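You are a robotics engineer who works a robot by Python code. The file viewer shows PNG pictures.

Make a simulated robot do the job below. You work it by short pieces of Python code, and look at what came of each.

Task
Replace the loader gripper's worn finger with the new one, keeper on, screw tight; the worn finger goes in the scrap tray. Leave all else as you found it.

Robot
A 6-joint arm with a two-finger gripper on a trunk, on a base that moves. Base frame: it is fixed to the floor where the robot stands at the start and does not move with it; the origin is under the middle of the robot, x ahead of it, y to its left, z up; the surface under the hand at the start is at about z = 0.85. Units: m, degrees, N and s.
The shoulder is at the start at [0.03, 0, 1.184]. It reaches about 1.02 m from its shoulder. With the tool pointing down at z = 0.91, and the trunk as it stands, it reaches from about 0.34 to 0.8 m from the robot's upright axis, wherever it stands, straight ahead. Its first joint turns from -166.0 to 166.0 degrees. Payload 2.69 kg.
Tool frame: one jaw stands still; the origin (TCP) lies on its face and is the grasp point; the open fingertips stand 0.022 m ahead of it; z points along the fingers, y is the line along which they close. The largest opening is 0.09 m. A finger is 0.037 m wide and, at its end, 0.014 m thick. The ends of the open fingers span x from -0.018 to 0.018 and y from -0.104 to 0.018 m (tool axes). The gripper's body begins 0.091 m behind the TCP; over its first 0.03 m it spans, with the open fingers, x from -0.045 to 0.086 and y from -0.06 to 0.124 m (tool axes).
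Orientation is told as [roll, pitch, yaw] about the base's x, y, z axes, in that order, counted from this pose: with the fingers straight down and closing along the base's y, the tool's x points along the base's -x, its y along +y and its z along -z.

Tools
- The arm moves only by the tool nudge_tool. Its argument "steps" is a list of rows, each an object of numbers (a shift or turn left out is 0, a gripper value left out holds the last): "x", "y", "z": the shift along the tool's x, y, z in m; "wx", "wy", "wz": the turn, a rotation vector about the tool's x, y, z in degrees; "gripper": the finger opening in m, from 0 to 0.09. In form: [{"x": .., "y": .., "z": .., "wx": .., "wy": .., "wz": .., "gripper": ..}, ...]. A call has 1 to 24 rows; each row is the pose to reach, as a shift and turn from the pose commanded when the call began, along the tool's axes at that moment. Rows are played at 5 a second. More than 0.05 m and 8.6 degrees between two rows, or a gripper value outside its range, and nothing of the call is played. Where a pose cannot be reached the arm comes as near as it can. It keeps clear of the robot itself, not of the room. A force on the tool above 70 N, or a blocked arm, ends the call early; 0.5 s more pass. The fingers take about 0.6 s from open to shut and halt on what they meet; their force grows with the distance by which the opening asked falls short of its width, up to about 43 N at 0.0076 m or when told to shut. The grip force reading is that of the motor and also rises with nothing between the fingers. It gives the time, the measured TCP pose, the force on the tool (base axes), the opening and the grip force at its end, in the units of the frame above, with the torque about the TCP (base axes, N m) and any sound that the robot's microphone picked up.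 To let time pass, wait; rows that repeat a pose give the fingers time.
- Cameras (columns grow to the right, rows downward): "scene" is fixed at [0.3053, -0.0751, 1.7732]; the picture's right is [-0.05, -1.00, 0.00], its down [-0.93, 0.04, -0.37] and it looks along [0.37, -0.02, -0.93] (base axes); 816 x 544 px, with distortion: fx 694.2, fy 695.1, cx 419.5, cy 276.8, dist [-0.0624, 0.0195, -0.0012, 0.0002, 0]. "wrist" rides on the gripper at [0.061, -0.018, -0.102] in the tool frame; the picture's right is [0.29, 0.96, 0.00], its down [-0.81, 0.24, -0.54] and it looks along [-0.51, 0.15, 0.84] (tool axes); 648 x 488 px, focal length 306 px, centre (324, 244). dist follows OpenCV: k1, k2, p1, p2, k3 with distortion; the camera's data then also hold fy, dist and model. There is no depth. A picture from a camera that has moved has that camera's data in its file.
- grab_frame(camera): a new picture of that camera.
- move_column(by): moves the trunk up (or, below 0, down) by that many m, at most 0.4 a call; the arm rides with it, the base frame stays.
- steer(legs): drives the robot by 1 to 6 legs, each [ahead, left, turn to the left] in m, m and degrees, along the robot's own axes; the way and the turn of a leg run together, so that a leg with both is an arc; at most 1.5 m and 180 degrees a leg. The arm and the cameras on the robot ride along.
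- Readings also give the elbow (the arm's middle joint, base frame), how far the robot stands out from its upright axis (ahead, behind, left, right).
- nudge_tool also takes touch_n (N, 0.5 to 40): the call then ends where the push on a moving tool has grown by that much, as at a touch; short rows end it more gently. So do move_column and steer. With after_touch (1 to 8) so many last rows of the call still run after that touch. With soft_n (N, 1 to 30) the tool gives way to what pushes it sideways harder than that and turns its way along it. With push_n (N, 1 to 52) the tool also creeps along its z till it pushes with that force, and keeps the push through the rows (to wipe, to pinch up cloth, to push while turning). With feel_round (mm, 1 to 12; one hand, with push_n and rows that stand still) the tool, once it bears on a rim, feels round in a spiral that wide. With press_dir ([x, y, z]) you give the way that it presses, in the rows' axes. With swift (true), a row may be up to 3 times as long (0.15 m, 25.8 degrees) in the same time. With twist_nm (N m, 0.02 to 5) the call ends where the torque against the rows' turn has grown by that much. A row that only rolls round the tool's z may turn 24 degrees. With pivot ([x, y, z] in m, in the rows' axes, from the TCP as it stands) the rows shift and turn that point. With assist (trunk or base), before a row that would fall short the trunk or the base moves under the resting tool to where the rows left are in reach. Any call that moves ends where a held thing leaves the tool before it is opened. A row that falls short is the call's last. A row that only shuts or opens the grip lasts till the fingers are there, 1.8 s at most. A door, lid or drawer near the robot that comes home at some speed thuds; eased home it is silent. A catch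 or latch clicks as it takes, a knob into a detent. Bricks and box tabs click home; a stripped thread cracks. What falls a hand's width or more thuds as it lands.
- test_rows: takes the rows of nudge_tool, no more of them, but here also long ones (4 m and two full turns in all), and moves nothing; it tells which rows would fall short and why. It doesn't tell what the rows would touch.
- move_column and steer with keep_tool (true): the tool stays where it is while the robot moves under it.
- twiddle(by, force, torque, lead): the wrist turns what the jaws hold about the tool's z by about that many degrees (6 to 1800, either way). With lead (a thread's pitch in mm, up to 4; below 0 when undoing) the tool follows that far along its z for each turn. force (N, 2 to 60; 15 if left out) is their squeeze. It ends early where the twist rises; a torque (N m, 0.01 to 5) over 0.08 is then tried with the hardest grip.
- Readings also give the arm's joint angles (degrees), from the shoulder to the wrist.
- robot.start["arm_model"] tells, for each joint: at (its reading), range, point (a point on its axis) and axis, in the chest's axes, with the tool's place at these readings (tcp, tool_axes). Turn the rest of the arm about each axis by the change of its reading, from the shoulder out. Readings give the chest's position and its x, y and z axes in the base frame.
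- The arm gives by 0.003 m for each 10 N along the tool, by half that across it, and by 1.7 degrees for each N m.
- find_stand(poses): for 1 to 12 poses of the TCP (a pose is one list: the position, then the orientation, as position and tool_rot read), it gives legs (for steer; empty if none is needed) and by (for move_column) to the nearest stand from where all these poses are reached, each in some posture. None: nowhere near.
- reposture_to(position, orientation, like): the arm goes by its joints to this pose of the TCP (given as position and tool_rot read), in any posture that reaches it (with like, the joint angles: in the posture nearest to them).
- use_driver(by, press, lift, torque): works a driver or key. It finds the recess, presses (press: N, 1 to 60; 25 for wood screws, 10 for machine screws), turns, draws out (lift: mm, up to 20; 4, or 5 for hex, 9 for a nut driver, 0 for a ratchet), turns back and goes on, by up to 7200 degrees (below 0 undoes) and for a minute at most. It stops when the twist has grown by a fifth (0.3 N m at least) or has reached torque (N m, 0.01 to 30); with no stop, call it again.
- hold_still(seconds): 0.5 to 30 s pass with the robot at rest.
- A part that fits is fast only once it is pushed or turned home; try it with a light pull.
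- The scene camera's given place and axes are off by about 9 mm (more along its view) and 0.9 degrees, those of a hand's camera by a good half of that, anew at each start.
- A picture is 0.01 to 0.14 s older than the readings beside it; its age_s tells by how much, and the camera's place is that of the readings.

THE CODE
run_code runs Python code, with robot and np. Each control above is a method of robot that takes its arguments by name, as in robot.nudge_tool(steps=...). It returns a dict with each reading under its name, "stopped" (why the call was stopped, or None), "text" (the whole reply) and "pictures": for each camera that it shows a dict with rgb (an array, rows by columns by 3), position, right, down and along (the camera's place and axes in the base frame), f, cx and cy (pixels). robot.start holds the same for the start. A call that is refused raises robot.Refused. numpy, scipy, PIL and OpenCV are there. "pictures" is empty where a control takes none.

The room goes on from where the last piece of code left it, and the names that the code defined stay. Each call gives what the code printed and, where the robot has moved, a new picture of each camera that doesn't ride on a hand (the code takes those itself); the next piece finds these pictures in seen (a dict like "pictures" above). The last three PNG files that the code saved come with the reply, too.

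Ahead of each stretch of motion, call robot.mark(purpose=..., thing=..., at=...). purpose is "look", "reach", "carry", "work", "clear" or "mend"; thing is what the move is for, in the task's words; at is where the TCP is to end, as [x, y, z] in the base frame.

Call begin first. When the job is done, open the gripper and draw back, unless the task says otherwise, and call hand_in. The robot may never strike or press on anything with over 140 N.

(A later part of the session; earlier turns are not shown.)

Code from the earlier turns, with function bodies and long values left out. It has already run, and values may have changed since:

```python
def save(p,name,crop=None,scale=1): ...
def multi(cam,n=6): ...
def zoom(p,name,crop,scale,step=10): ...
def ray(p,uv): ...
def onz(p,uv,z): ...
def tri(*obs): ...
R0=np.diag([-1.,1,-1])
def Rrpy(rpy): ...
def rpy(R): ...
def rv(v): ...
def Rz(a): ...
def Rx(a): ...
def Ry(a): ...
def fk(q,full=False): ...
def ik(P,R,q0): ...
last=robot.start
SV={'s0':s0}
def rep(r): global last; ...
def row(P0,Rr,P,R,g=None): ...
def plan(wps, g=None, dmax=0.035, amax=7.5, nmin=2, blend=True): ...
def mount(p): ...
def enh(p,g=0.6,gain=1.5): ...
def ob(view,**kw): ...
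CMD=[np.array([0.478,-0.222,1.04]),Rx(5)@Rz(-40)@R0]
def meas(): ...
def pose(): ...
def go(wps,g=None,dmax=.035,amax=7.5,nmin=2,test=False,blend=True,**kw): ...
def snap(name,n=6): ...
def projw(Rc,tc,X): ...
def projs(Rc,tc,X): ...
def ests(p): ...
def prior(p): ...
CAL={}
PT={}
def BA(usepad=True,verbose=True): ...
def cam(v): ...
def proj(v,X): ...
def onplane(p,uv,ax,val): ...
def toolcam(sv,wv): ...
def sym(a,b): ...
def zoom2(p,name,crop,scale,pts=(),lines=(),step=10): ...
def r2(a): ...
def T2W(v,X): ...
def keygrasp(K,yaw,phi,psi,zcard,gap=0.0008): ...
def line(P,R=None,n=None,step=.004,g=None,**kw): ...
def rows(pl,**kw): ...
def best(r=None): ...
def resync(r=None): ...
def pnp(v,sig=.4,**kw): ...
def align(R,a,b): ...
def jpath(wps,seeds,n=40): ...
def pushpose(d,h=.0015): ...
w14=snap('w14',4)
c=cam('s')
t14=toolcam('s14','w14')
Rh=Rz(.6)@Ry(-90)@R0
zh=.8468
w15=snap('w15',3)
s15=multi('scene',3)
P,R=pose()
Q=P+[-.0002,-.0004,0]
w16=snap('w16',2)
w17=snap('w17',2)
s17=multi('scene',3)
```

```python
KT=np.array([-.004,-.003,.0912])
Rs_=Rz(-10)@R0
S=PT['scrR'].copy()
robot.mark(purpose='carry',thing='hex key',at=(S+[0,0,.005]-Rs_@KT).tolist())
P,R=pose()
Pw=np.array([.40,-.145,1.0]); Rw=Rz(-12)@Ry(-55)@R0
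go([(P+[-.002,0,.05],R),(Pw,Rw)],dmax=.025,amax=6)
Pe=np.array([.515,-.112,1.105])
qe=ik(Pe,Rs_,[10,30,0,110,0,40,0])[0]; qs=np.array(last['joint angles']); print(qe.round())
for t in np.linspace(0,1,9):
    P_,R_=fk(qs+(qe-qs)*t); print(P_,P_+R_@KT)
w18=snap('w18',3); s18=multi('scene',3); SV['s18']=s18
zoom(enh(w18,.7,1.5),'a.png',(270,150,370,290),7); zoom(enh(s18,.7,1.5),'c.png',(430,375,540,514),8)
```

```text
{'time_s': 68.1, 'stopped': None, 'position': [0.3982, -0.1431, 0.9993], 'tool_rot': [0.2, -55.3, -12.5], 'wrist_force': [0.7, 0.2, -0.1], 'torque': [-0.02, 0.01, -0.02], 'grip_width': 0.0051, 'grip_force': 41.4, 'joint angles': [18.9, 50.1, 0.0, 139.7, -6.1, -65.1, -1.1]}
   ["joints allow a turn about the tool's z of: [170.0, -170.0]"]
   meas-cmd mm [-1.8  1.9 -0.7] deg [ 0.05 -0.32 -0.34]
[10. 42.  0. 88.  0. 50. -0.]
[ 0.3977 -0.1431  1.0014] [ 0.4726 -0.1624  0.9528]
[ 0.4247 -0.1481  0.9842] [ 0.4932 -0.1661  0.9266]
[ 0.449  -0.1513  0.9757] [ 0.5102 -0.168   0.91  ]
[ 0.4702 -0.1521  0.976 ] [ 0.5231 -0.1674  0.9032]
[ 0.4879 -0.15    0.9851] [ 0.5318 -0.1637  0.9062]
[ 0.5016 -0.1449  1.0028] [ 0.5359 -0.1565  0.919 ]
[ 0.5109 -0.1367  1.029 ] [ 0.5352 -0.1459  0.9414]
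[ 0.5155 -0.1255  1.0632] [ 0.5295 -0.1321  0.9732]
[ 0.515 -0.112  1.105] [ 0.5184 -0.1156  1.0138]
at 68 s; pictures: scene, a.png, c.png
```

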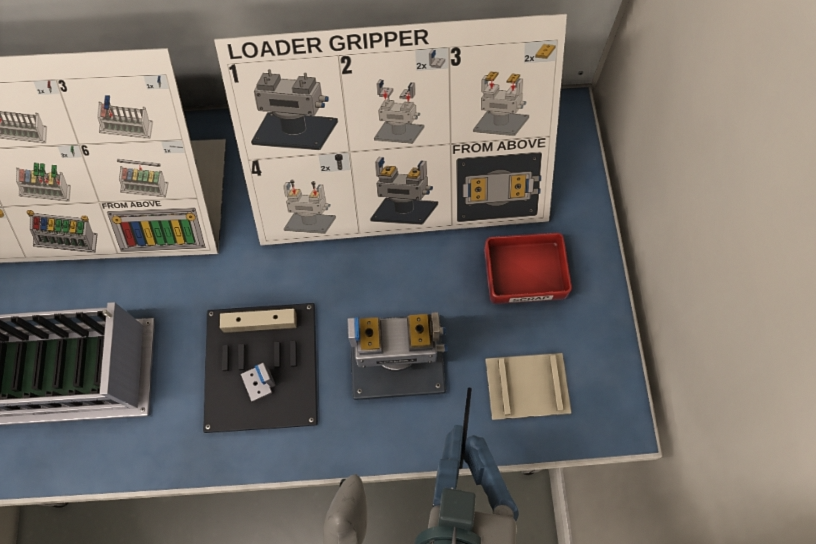

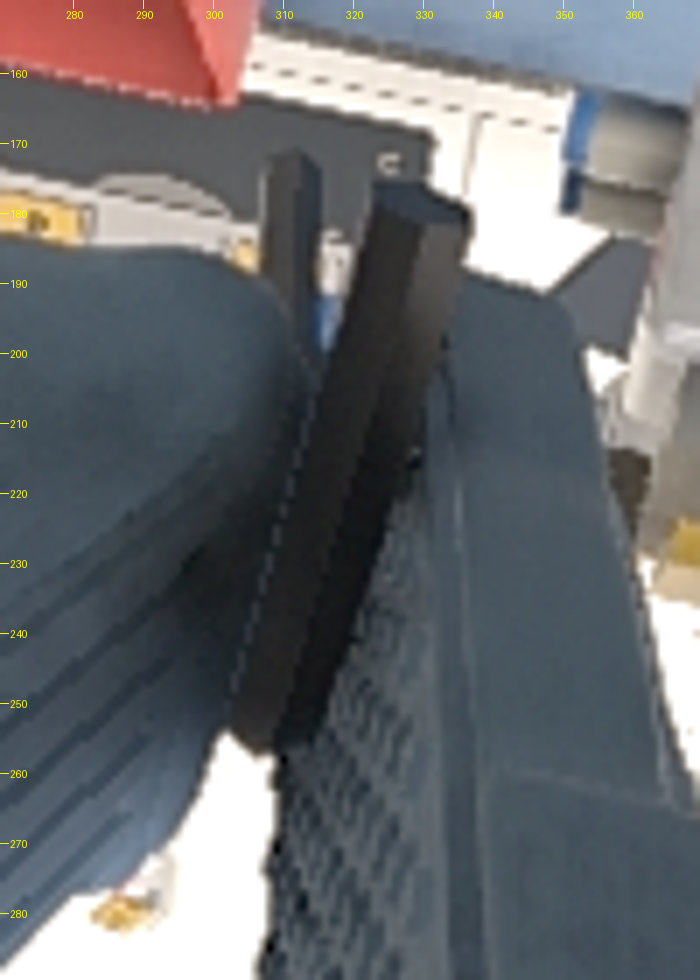

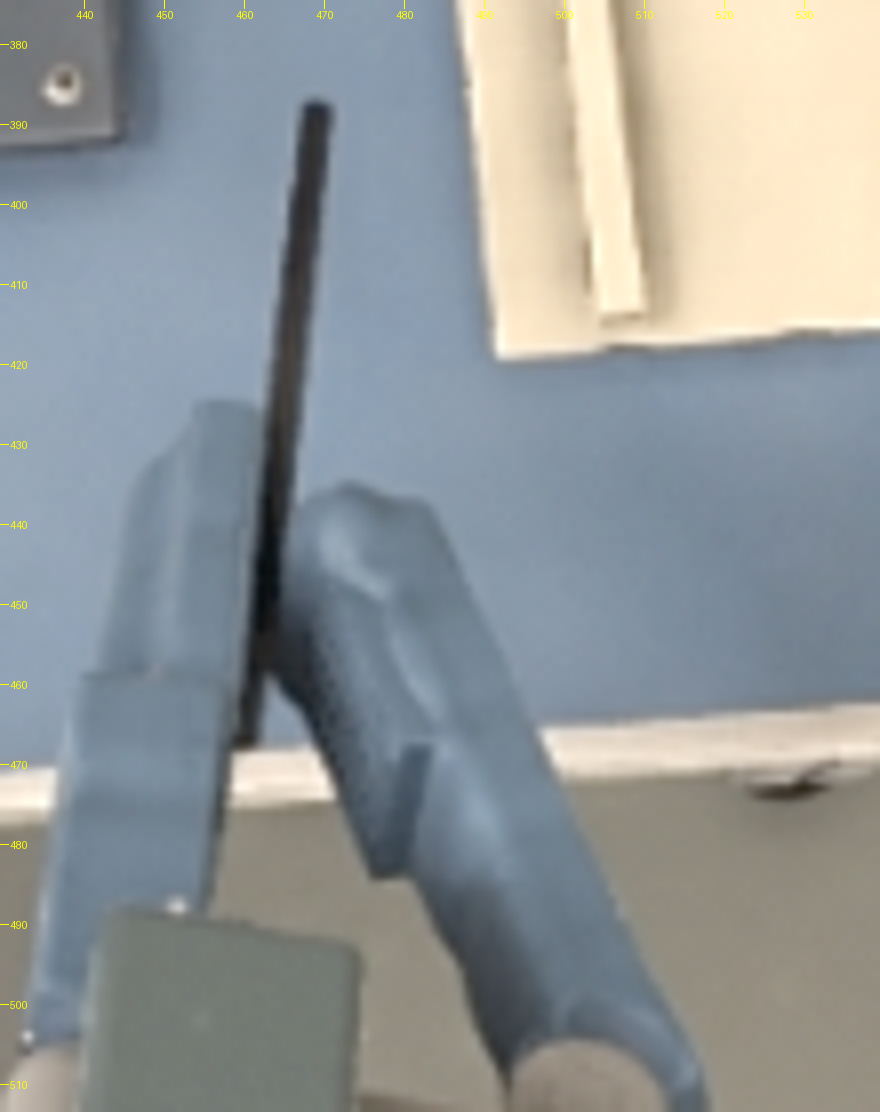

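```python
CAL['T']['w18']=prior(w18); resync()
print(tri((cam('tool'),(311,173.2)),(toolcam('s18','w18'),(469,387.8))), onz(cam('tool'),(311,173.2),.0912))
KT=onz(cam('tool'),(311,173.2),.0912)
sh=fk(last['joint angles'],True)[2][1]
def inplane(P,pitch): return (np.array(P),Rz(np.degrees(np.arctan2(P[1]-sh[1],P[0]-sh[0])))@Ry(-pitch)@R0)
pathC=[inplane([.43,-.135,1.04],35),inplane([.47,-.12,1.085],12),inplane([.515,-.106,1.095],0)]
for P_,R_ in pathC: print(ik(P_,R_,[15,40,0,120,0,0,0])[0].round(),P_+R_@KT)
go(pathC,dmax=.025,amax=6,test=True)
```

```text
(array([-0.0062, -0.0037,  0.0932]), [0.0005, 0.0005]) [-0.0055 -0.0043  0.0912]
[ 15.  36.   0. 130.  -0. -21.   0.] [ 0.4839 -0.1534  0.9685]
[ 12.  35.   0. 108.   0.  25.  -0.] [ 0.4929 -0.1293  0.9969]
[10. 43.  0. 88.  0. 48. -0.] [ 0.5197 -0.1112  1.0038]
11 every row is in reach
at 68 s; pictures: scene
```

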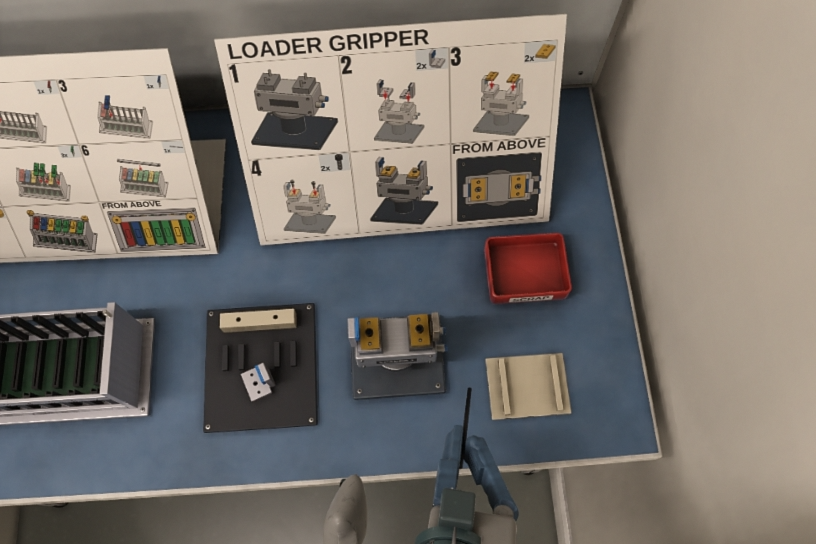

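```python
KT=onz(cam('tool'),(311,173.2),.092)
Rs_=Rz(-10)@R0
robot.mark(purpose='carry',thing='hex key',at=(S+[0,0,.005]-Rs_@KT).tolist())
go(pathC[:2]+[inplane([.52,-.102,1.095],0),(S+[0,0,.013]-Rs_@KT,Rs_)],dmax=.025,amax=6)
w19=snap('w19'); s19=multi('scene',4); SV['s19']=s19
save(w19,'a.png',scale=2)
zoom2(enh(w19,.7,1.4),'b.png',(250,90,450,230),7,pts=proj('w19',[PT[k] for k in ('scrR','scrL','kRa','kRb','pRn','kLa','pLn')]))
```

```text
{'time_s': 70.9, 'stopped': None, 'position': [0.5399, -0.103, 1.0809], 'tool_rot': [0.0, 0.0, -10.1], 'wrist_force': [-0.1, -0.2, -0.6], 'torque': [0.01, -0.02, 0.03], 'grip_width': 0.0051, 'grip_force': 41.7, 'joint angles': [9.2, 46.8, 0.0, 83.3, -0.2, 49.8, 1.0]}
   ["joints allow a turn about the tool's z of: [170.0, -170.0]"]
   meas-cmd mm [-1.  -1.5 -0.7] deg [ 0.   0.  -0.1]
at 71 s; pictures: scene, a.png, b.png
```

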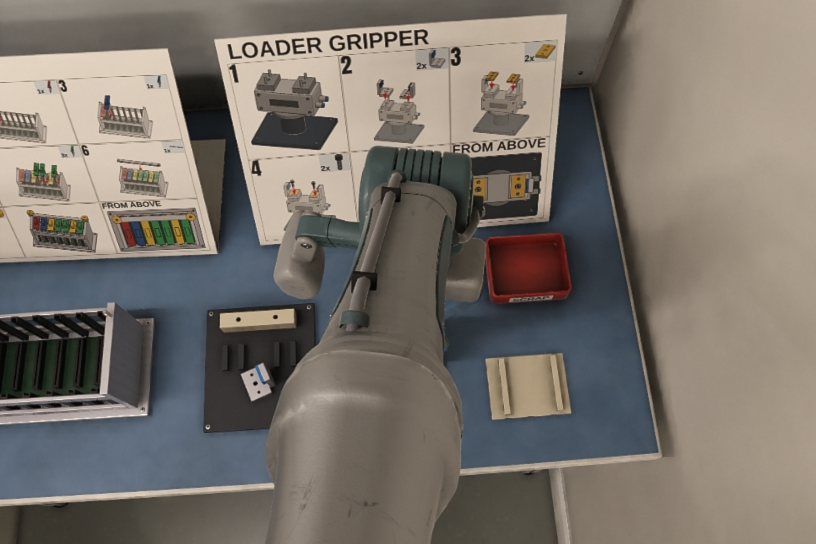

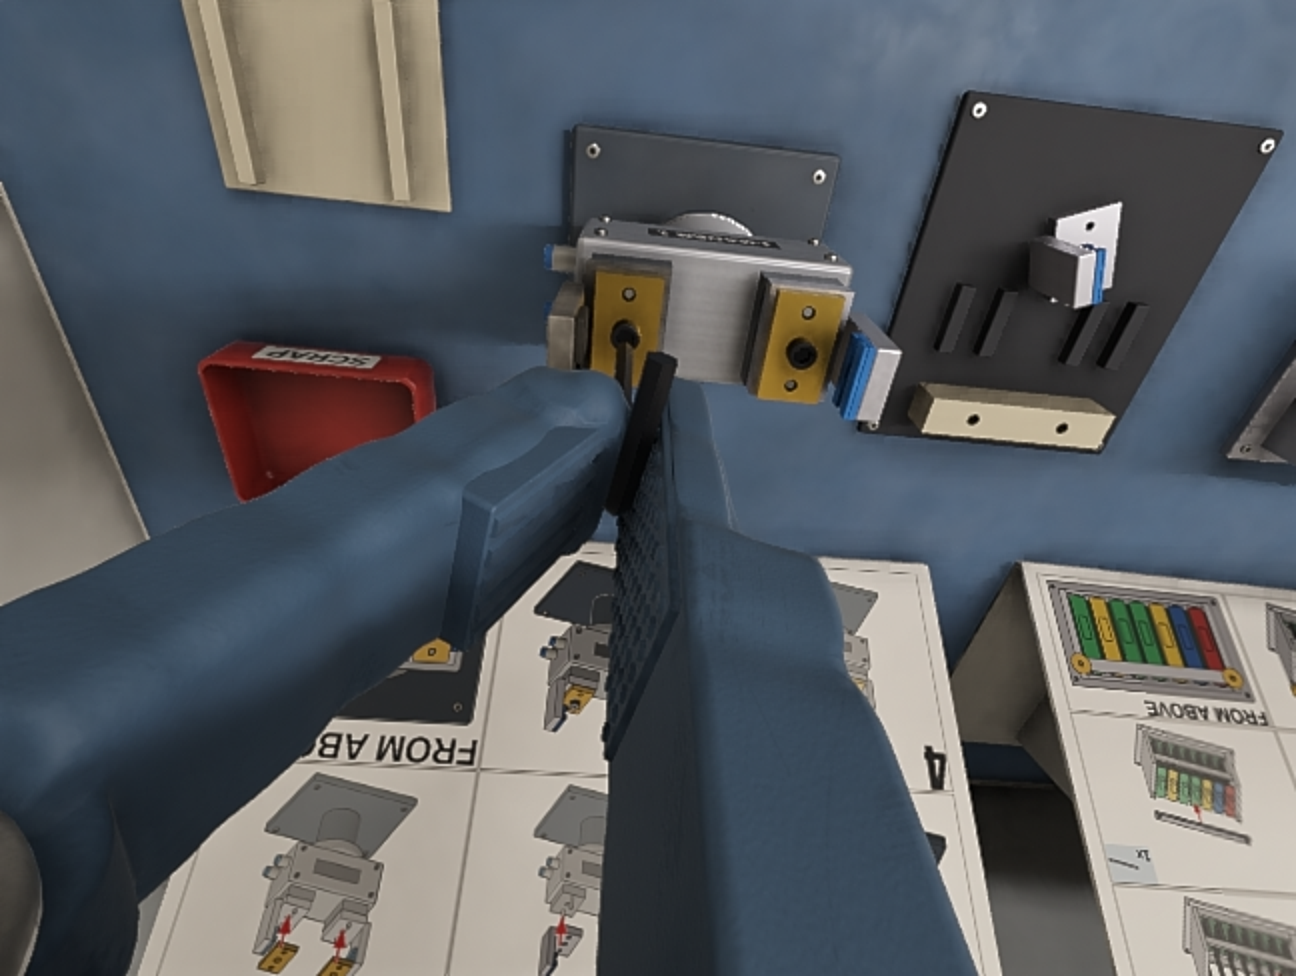

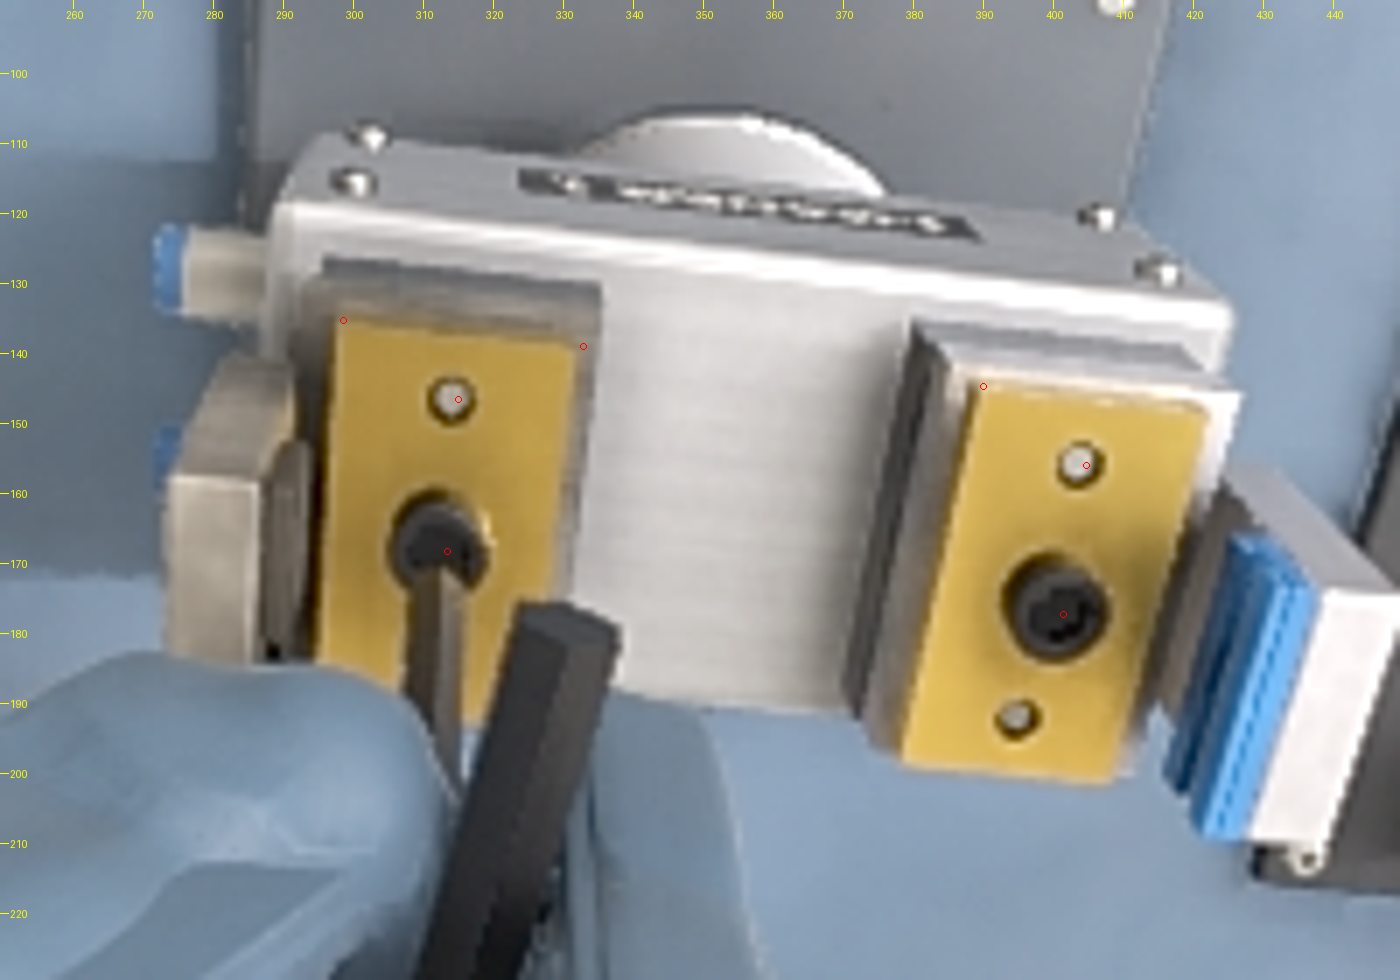

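```python
zoom(enh(w19,.6,1.4),'a.png',(425,35,648,235),6.5)
zoom(enh(w19,.7,1.2),'b.png',(100,50,430,125),4.6)
zoom(enh(w19,.5,2.5),'c.png',(295,150,335,195),24,step=5)
```

```text
at 71 s; pictures: a.png, b.png, c.png
```

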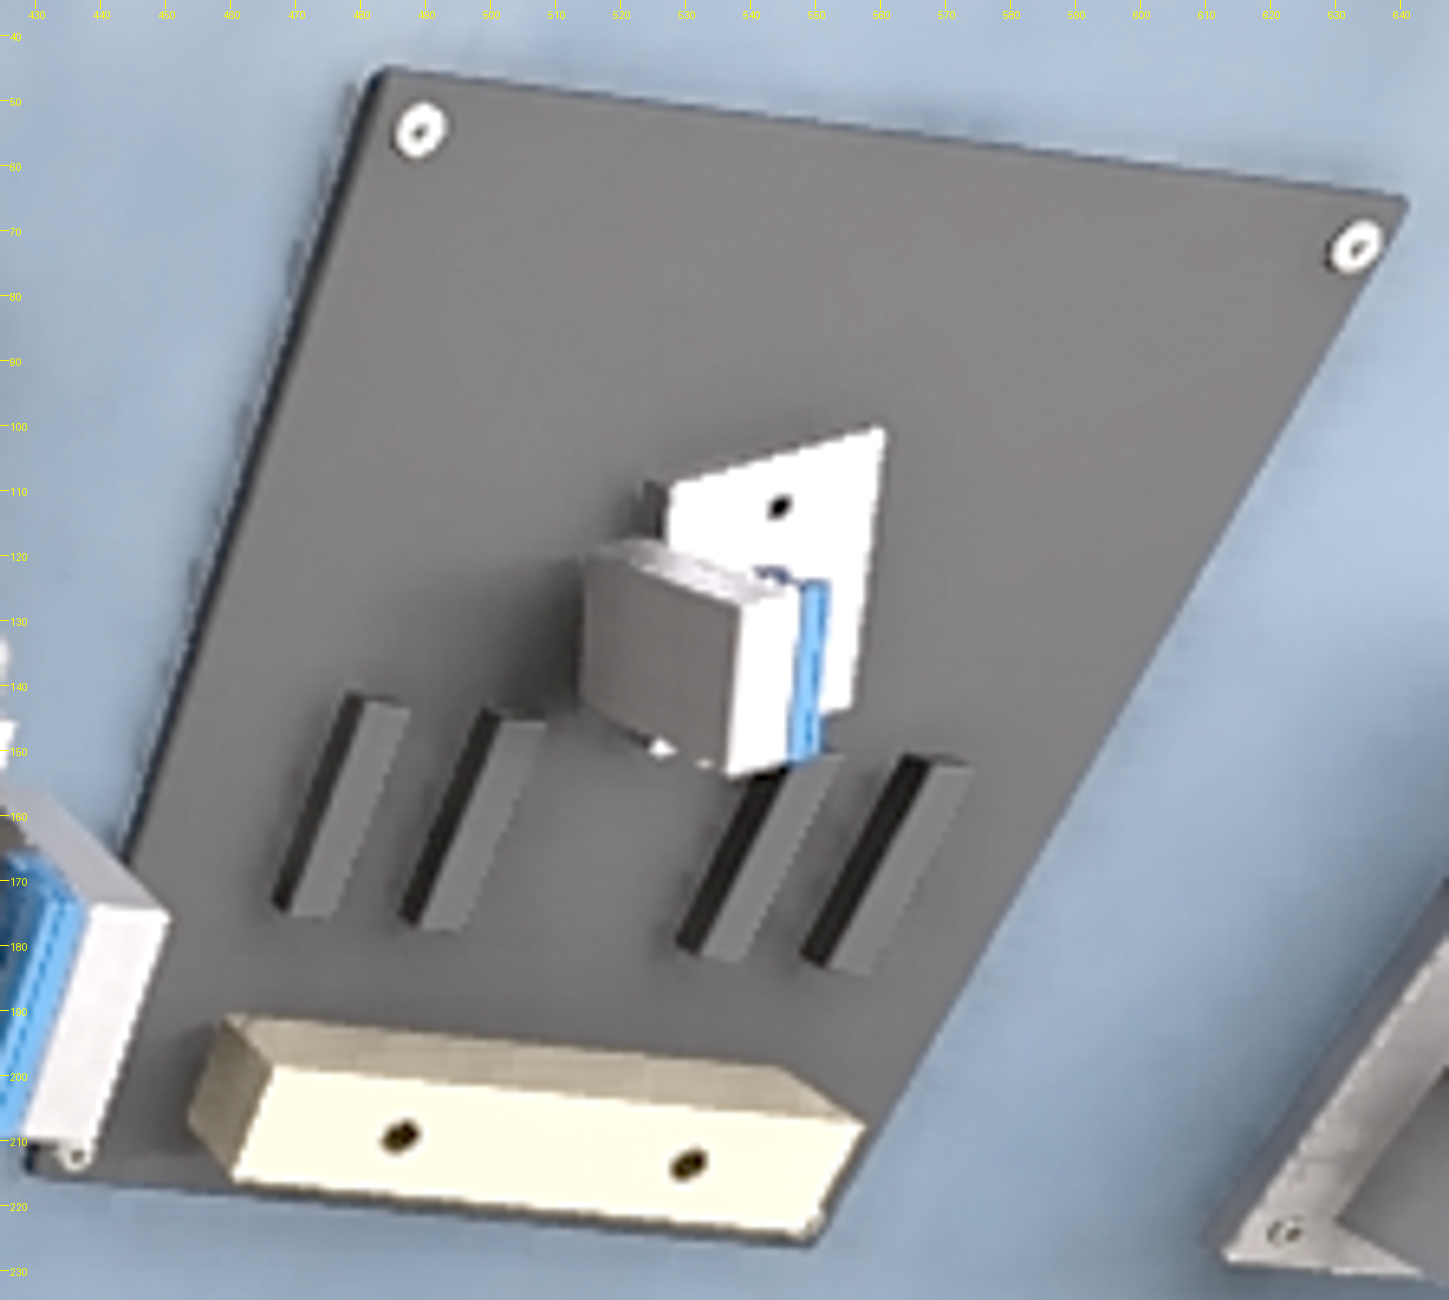

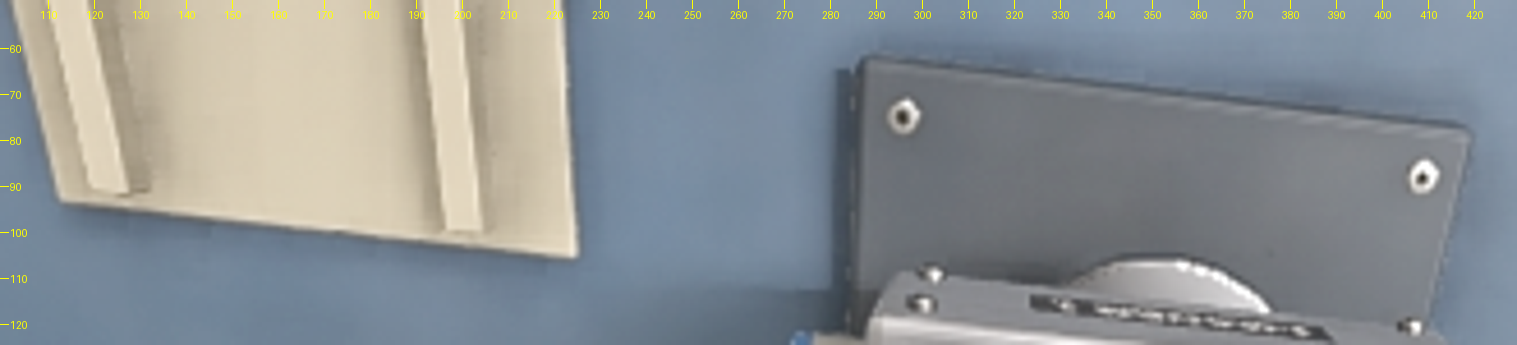

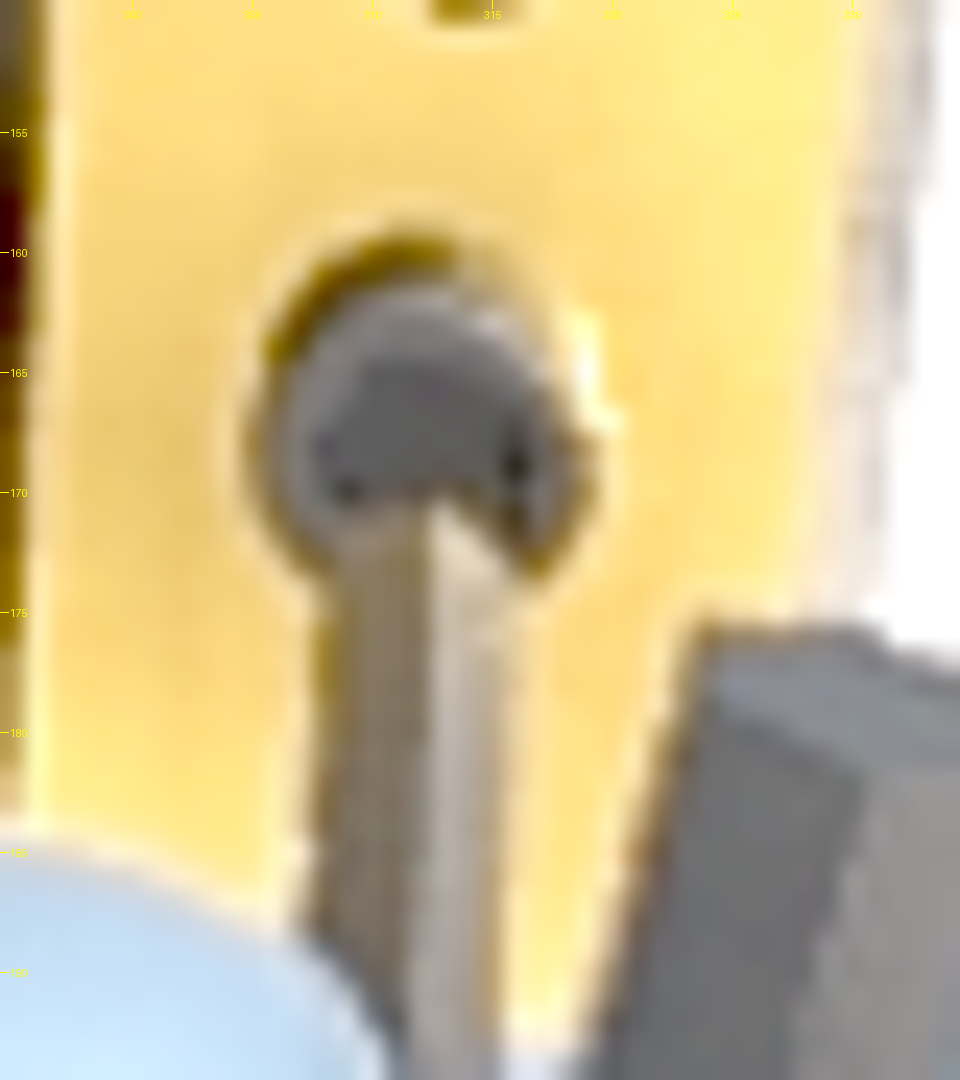

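```python
ob('w19',scrR=(312,168.3),scrL=(400.7,177.3),pRn=(314,146.6),pLn=(403.7,155.8),pLf=(394.6,192.3),kRa=(297.3,135.4),kRb=(331.8,138.9),kLa=(389,144.7),kLd=(378.3,198.7),kLc=(408.8,201.2),wua=(273.7,157.5),wub=(286,158.6),lua=(450.4,175),
 matR=(489.3,54.7),matL=(633.4,72.7),matRf=(436.4,212.5),hR=(486.1,209.3),hL=(530.4,213.6),b1=(557.8,207.7),b2=(547.8,224),b3=(460,216),b4=(466.6,198.4),nfa=(560.6,100.3),nfb=(527.6,109.3),nfh=(544.5,112.4),nfc=(555.4,143.2),nua=(538.8,127.6),nub=(536.4,153.7),
 plateR=(295.8,75),plateL=(408.8,88),c3=(225.3,105.3),c4=(112.3,93.2),r1c=(204.7,99.7),r1d=(196.3,99),r2c=(127.6,91.3),r2d=(118.5,90.3))
ob('w10',plateR=(281.7,380.3),c3=(181.5,378.7),plateRf=(256,442.5),r1c=(152.3,383),matR=(516.7,392))
ob('w11',c2=(225,80.5),r1a=(162.7,89.5),r1b=(136.3,80.7),plateR=(365.7,247.5))
BA()
for k in ('c2','scrR','scrL','pRn','pRf','kRa','kRb','kRc','wua','wub','hR','hL','nfh','nfm','nff','nua','nub'): print(k,PT[k],(CAL['sd'][k]*1e3).round(1))
KT=onz(cam('tool'),(311.6,174.4),.092); S=PT['scrR'].copy()
P,R=CAL['T']['w19']; print('KT',KT,'tip-S',P+R@KT-S)
```

```text
w0 rms 0.25 [('kLd', array([-1.3, -0.3]))]
w1 rms 0.24 []
w10 rms 0.14 []
w11 rms 0.35 []
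w19 rms 0.16 []
w2 rms 0.23 []
w3 rms 0.22 []
w4 rms 0.16 []
w5 rms 0.19 []
w6 rms 0.21 []
w7 rms 0.16 []
w8 rms 0.24 []
s rms 0.18 []
pad 0.014572993175849085 -0.04396224636170223 [-0.6  0.1  1.4 -2.4 -0.2  1.3 -1.3 -1.4]
mount [-0.15  0.23  0.04 -0.73  1.84  8.75] [0.09 0.12 0.15 0.43 0.31 1.03] scene [ -0.91   0.41   0.53   4.17 -16.34  -3.86] cost 79.97586606675372
w0 [array([0.9, 0.7, 0. ]), array([-0.8,  0.4,  0.4]), array([0.9, 0.7, 0. ])] [-0.01  0.02 -0.08]
w1 [array([-0.2, -0.1,  0. ]), array([-0.3,  0.7,  0.1]), array([-0.3,  0.2,  1.2])] [-0.02 -0.05 -0.05]
w10 [array([ 0.4,  0.5, -0.6]), array([-0.8,  0.4, -0.3]), array([ 0.1,  0.3, -0. ])] [ 0.02 -0.01  0.07]
w11 [array([ 0.3,  1.2, -0.8]), array([-1.4,  0.1, -0.9]), array([ 0.7, -0.8,  0.5])] [-0.18  0.09 -0.31]
w19 [array([ 0.4,  0.5, -0.4]), array([-0.2,  0.1, -0.3]), array([-0.6, -1. , -1.1])] [-0.02  0.02 -0.07]
w2 [array([0.1, 0.1, 1.3]), array([-0.5,  0.1, -1. ]), array([-0.4,  1.1,  1.3])] [ 0.13  0.03 -0.21]
w3 [array([0.3, 0.4, 0. ]), array([-0.2, -0.7, -0.6]), array([-0.4,  1.3,  1.9])] [-0.03 -0.19 -0.06]
w4 [array([ 0.3, -0.2,  0.7]), array([-0.9, -0.7,  0.1]), array([-0.3, -0.4,  0.4])] [0.01 0.01 0.02]
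w5 [array([ 0.7,  0.7, -0.7]), array([-0.9, -1.8,  0.7]), array([-0.1, -0.5,  0. ])] [ 0.01 -0.03  0.03]
w6 [array([-0.1,  0.5,  0.7]), array([ 0.5, -1. ,  0. ]), array([-0.3,  0.4,  0.9])] [-0.08 -0.49  0.21]
w7 [array([ 1. ,  0. , -0.8]), array([-0.5, -0.5,  0.7]), array([ 1. ,  0. , -0.8])] [ 0.07 -0.01  0.07]
w8 [array([ 0.8, -0.3,  1.1]), array([ 0.9, -0.9,  0.3]), array([ 0.4, -0.4,  1.3])] [-0.24  0.21 -0.09]
c2 [ 0.4535 -0.1986  0.8515] [0.5 0.3 1.1]
scrR [ 0.546  -0.1072  0.9768] [0.7 0.5 1.1]
scrL [ 0.5454 -0.0475  0.9766] [0.9 0.6 1.1]
pRn [ 0.5333 -0.1075  0.9713] [0.7 0.5 1.1]
pRf [ 0.5593 -0.1071  0.9713] [0.8 0.5 1.1]
kRa [ 0.5274 -0.1187  0.9714] [0.7 0.4 1.1]
kRb [ 0.5271 -0.0966  0.9713] [0.7 0.5 1.1]
kRc [ 0.5654 -0.0959  0.9712] [0.8 0.5 1.1]
wua [ 0.535  -0.1301  0.9981] [0.7 0.4 1.1]
wub [ 0.5349 -0.1229  0.9981] [0.7 0.5 1.1]
hR [0.6035 0.0835 0.8765] [1.4 1.1 1.4]
hL [0.6028 0.1336 0.8765] [1.5 1.2 1.4]
nfh [0.5052 0.1072 0.8622] [1.3 1.1 1.4]
nfm [0.5171 0.1122 0.8622] [1.4 1.1 1.4]
nff [0.5292 0.1172 0.8622] [1.4 1.1 1.4]
nua [0.5147 0.0864 0.8942] [1.2 1.  1.4]
nub [0.5368 0.0954 0.8942] [1.3 1.1 1.4]
KT [-0.0066 -0.0036  0.092 ] tip-S [ 0.0001 -0.      0.0117]
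at 71 s; pictures: none, as the robot has not moved
```

```python
CMD[:]=[P.copy(),Rs_]
robot.mark(purpose='work',thing='screw',at=(S+[0,0,-.003]-Rs_@KT).tolist())
line(S+[0,0,.005]-Rs_@KT,n=2)
r=rep(robot.use_driver(by=-360,press=10,lift=5,torque=1.5)); print(r['text']); print([k for k in r])
resync(); w20=snap('w20'); save(w20,'a.png',scale=2); zoom(enh(w20,.6,1.8),'b.png',(260,120,380,270),8)
```

```text
{'time_s': 71.7, 'stopped': None, 'position': [0.5411, -0.103, 1.0735], 'tool_rot': [0.0, 0.0, -10.1], 'wrist_force': [-0.2, 0.9, -0.6], 'torque': [0.0, 0.02, 0.02], 'grip_width': 0.0051, 'grip_force': 41.5, 'joint angles': [9.2, 47.4, 0.0, 83.2, -0.2, 49.2, 1.0]}
   ["joints allow a turn about the tool's z of: [170.0, -170.0]"]
   meas-target mm [ 1.8 -0.9 -0.1] deg [-0.04  0.03 -0.06]
{'time_s': 132.6, 'stopped': None, 'position': [0.5439, -0.1034, 1.0732], 'tool_rot': [1.6, 5.3, 136.2], 'wrist_force': [-0.8, 0.1, 0.3], 'torque': [-0.02, -0.02, 0.02], 'grip_width': 0.0051, 'grip_force': 42.0, 'joint angles': [7.7, 46.1, 0.0, 86.1, -6.3, 44.3, -139.5]}
   ['turned: -91.0']
time_s: 132.6
position: [0.5439, -0.1034, 1.0732]
tool_rot: [1.6, 5.3, 136.2]
wrist_force: [-0.8, 0.1, 0.3]
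torque: [-0.02, -0.02, 0.02]
grip_width: 0.0051
grip_force: 42.0
joint angles: [7.7, 46.1, 0.0, 86.1, -6.3, 44.3, -139.5]
elbow: [0.2234, -0.0434, 1.534]
trunk travel left (down, up): [-0.352, 0.188]
robot x, y, heading: [-0.1235, -0.0005, -0.2]
stands out: [0.739, 0.27, 0.27, 0.27]
chest position: [-0.1153, -0.0007, 1.2829]
chest axes: [[1.0, 0.0001, -0.0037], [-0.0001, 1.0, 0.0005], [0.0037, -0.0005, 1.0]]
turned: -91.0
['stopped', 'text', 'time_s', 'position', 'tool_rot', 'wrist_force', 'torque', 'grip_width', 'grip_force', 'joint angles', 'elbow', 'trunk travel left (down, up)', 'robot x, y, heading', 'stands out', 'chest position', 'chest axes', 'turned', 'pictures']
at 133 s; pictures: scene, a.png, b.png
```

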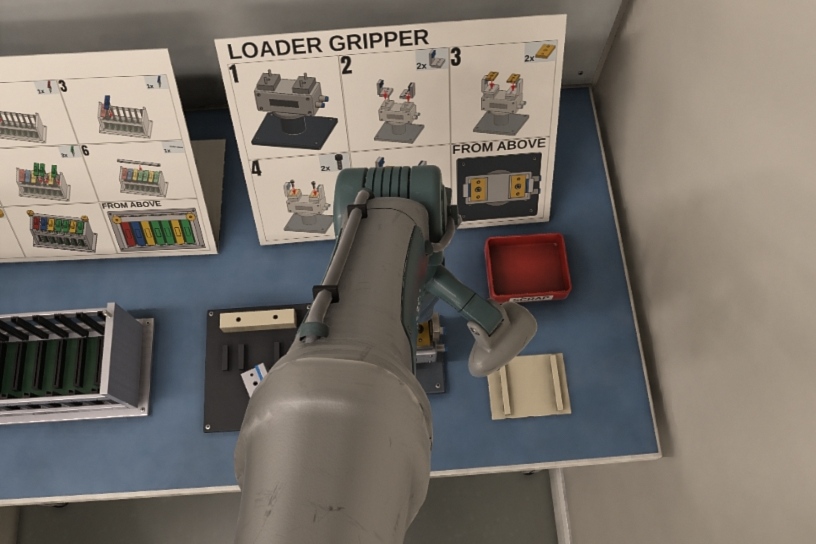

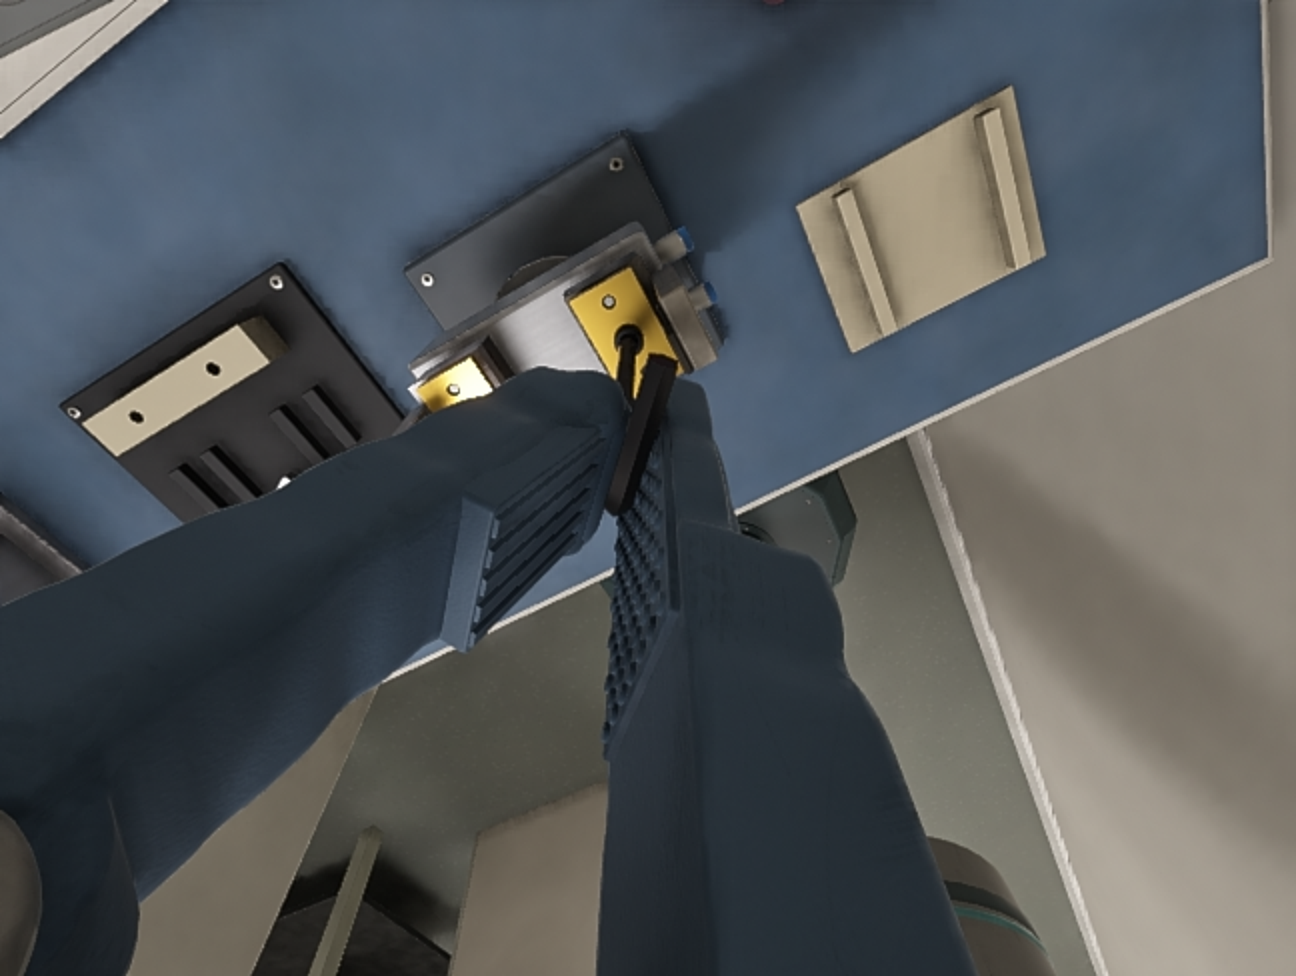

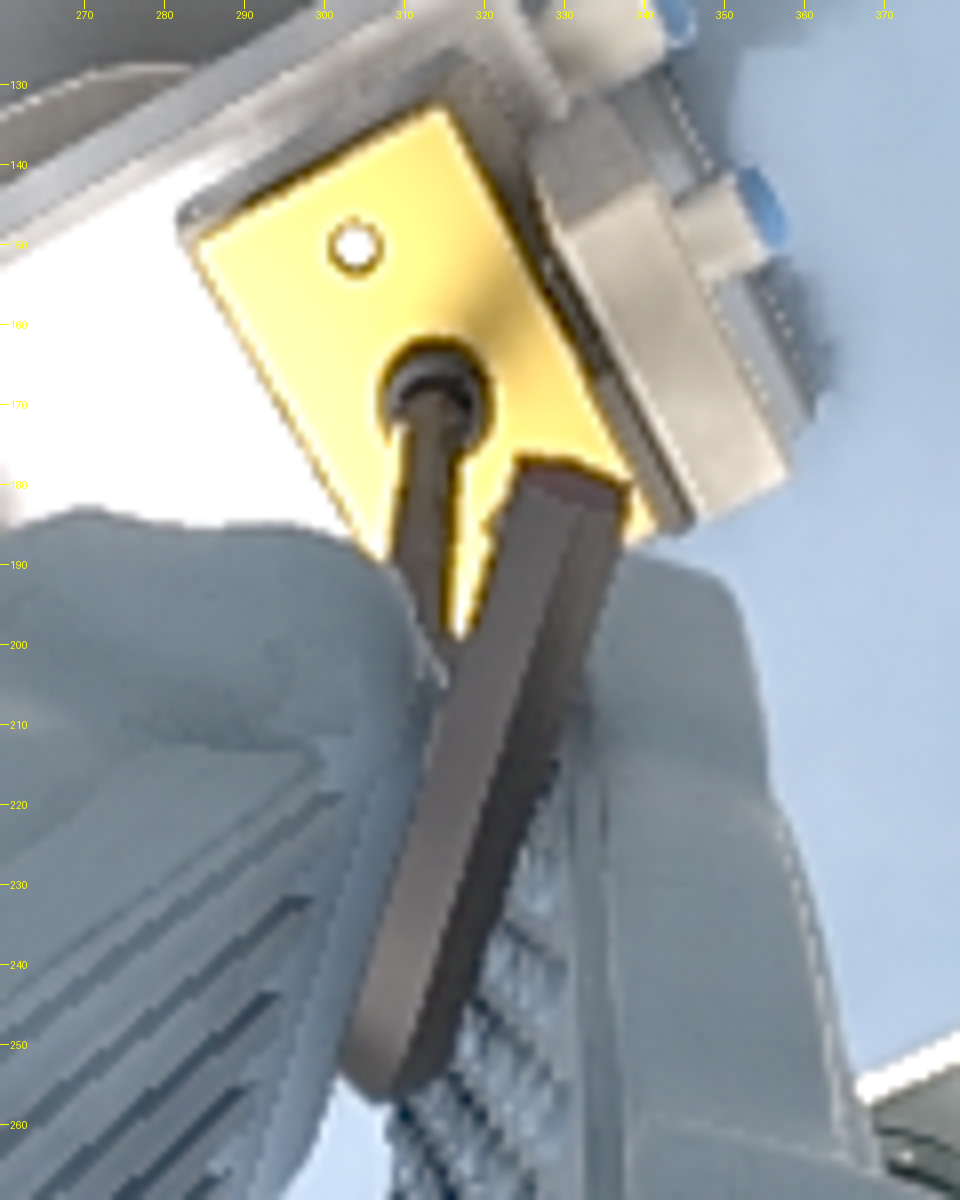

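```python
nm=[k for k in PT if k not in('ktip','k5')]
zoom2(enh(w20,.8,1.1),'a.png',(190,55,380,215),7,pts=proj('w20',[PT[k] for k in ('scrR','pRf','pLf','kRc','kLd','plateRf','wuc','wud','wua')]))
zoom(enh(w20,.7,1.3),'b.png',(20,120,215,265),7)
zoom(enh(w20,.8,1.1),'c.png',(390,35,530,185),7)
```

```text
at 133 s; pictures: a.png, b.png, c.png
```

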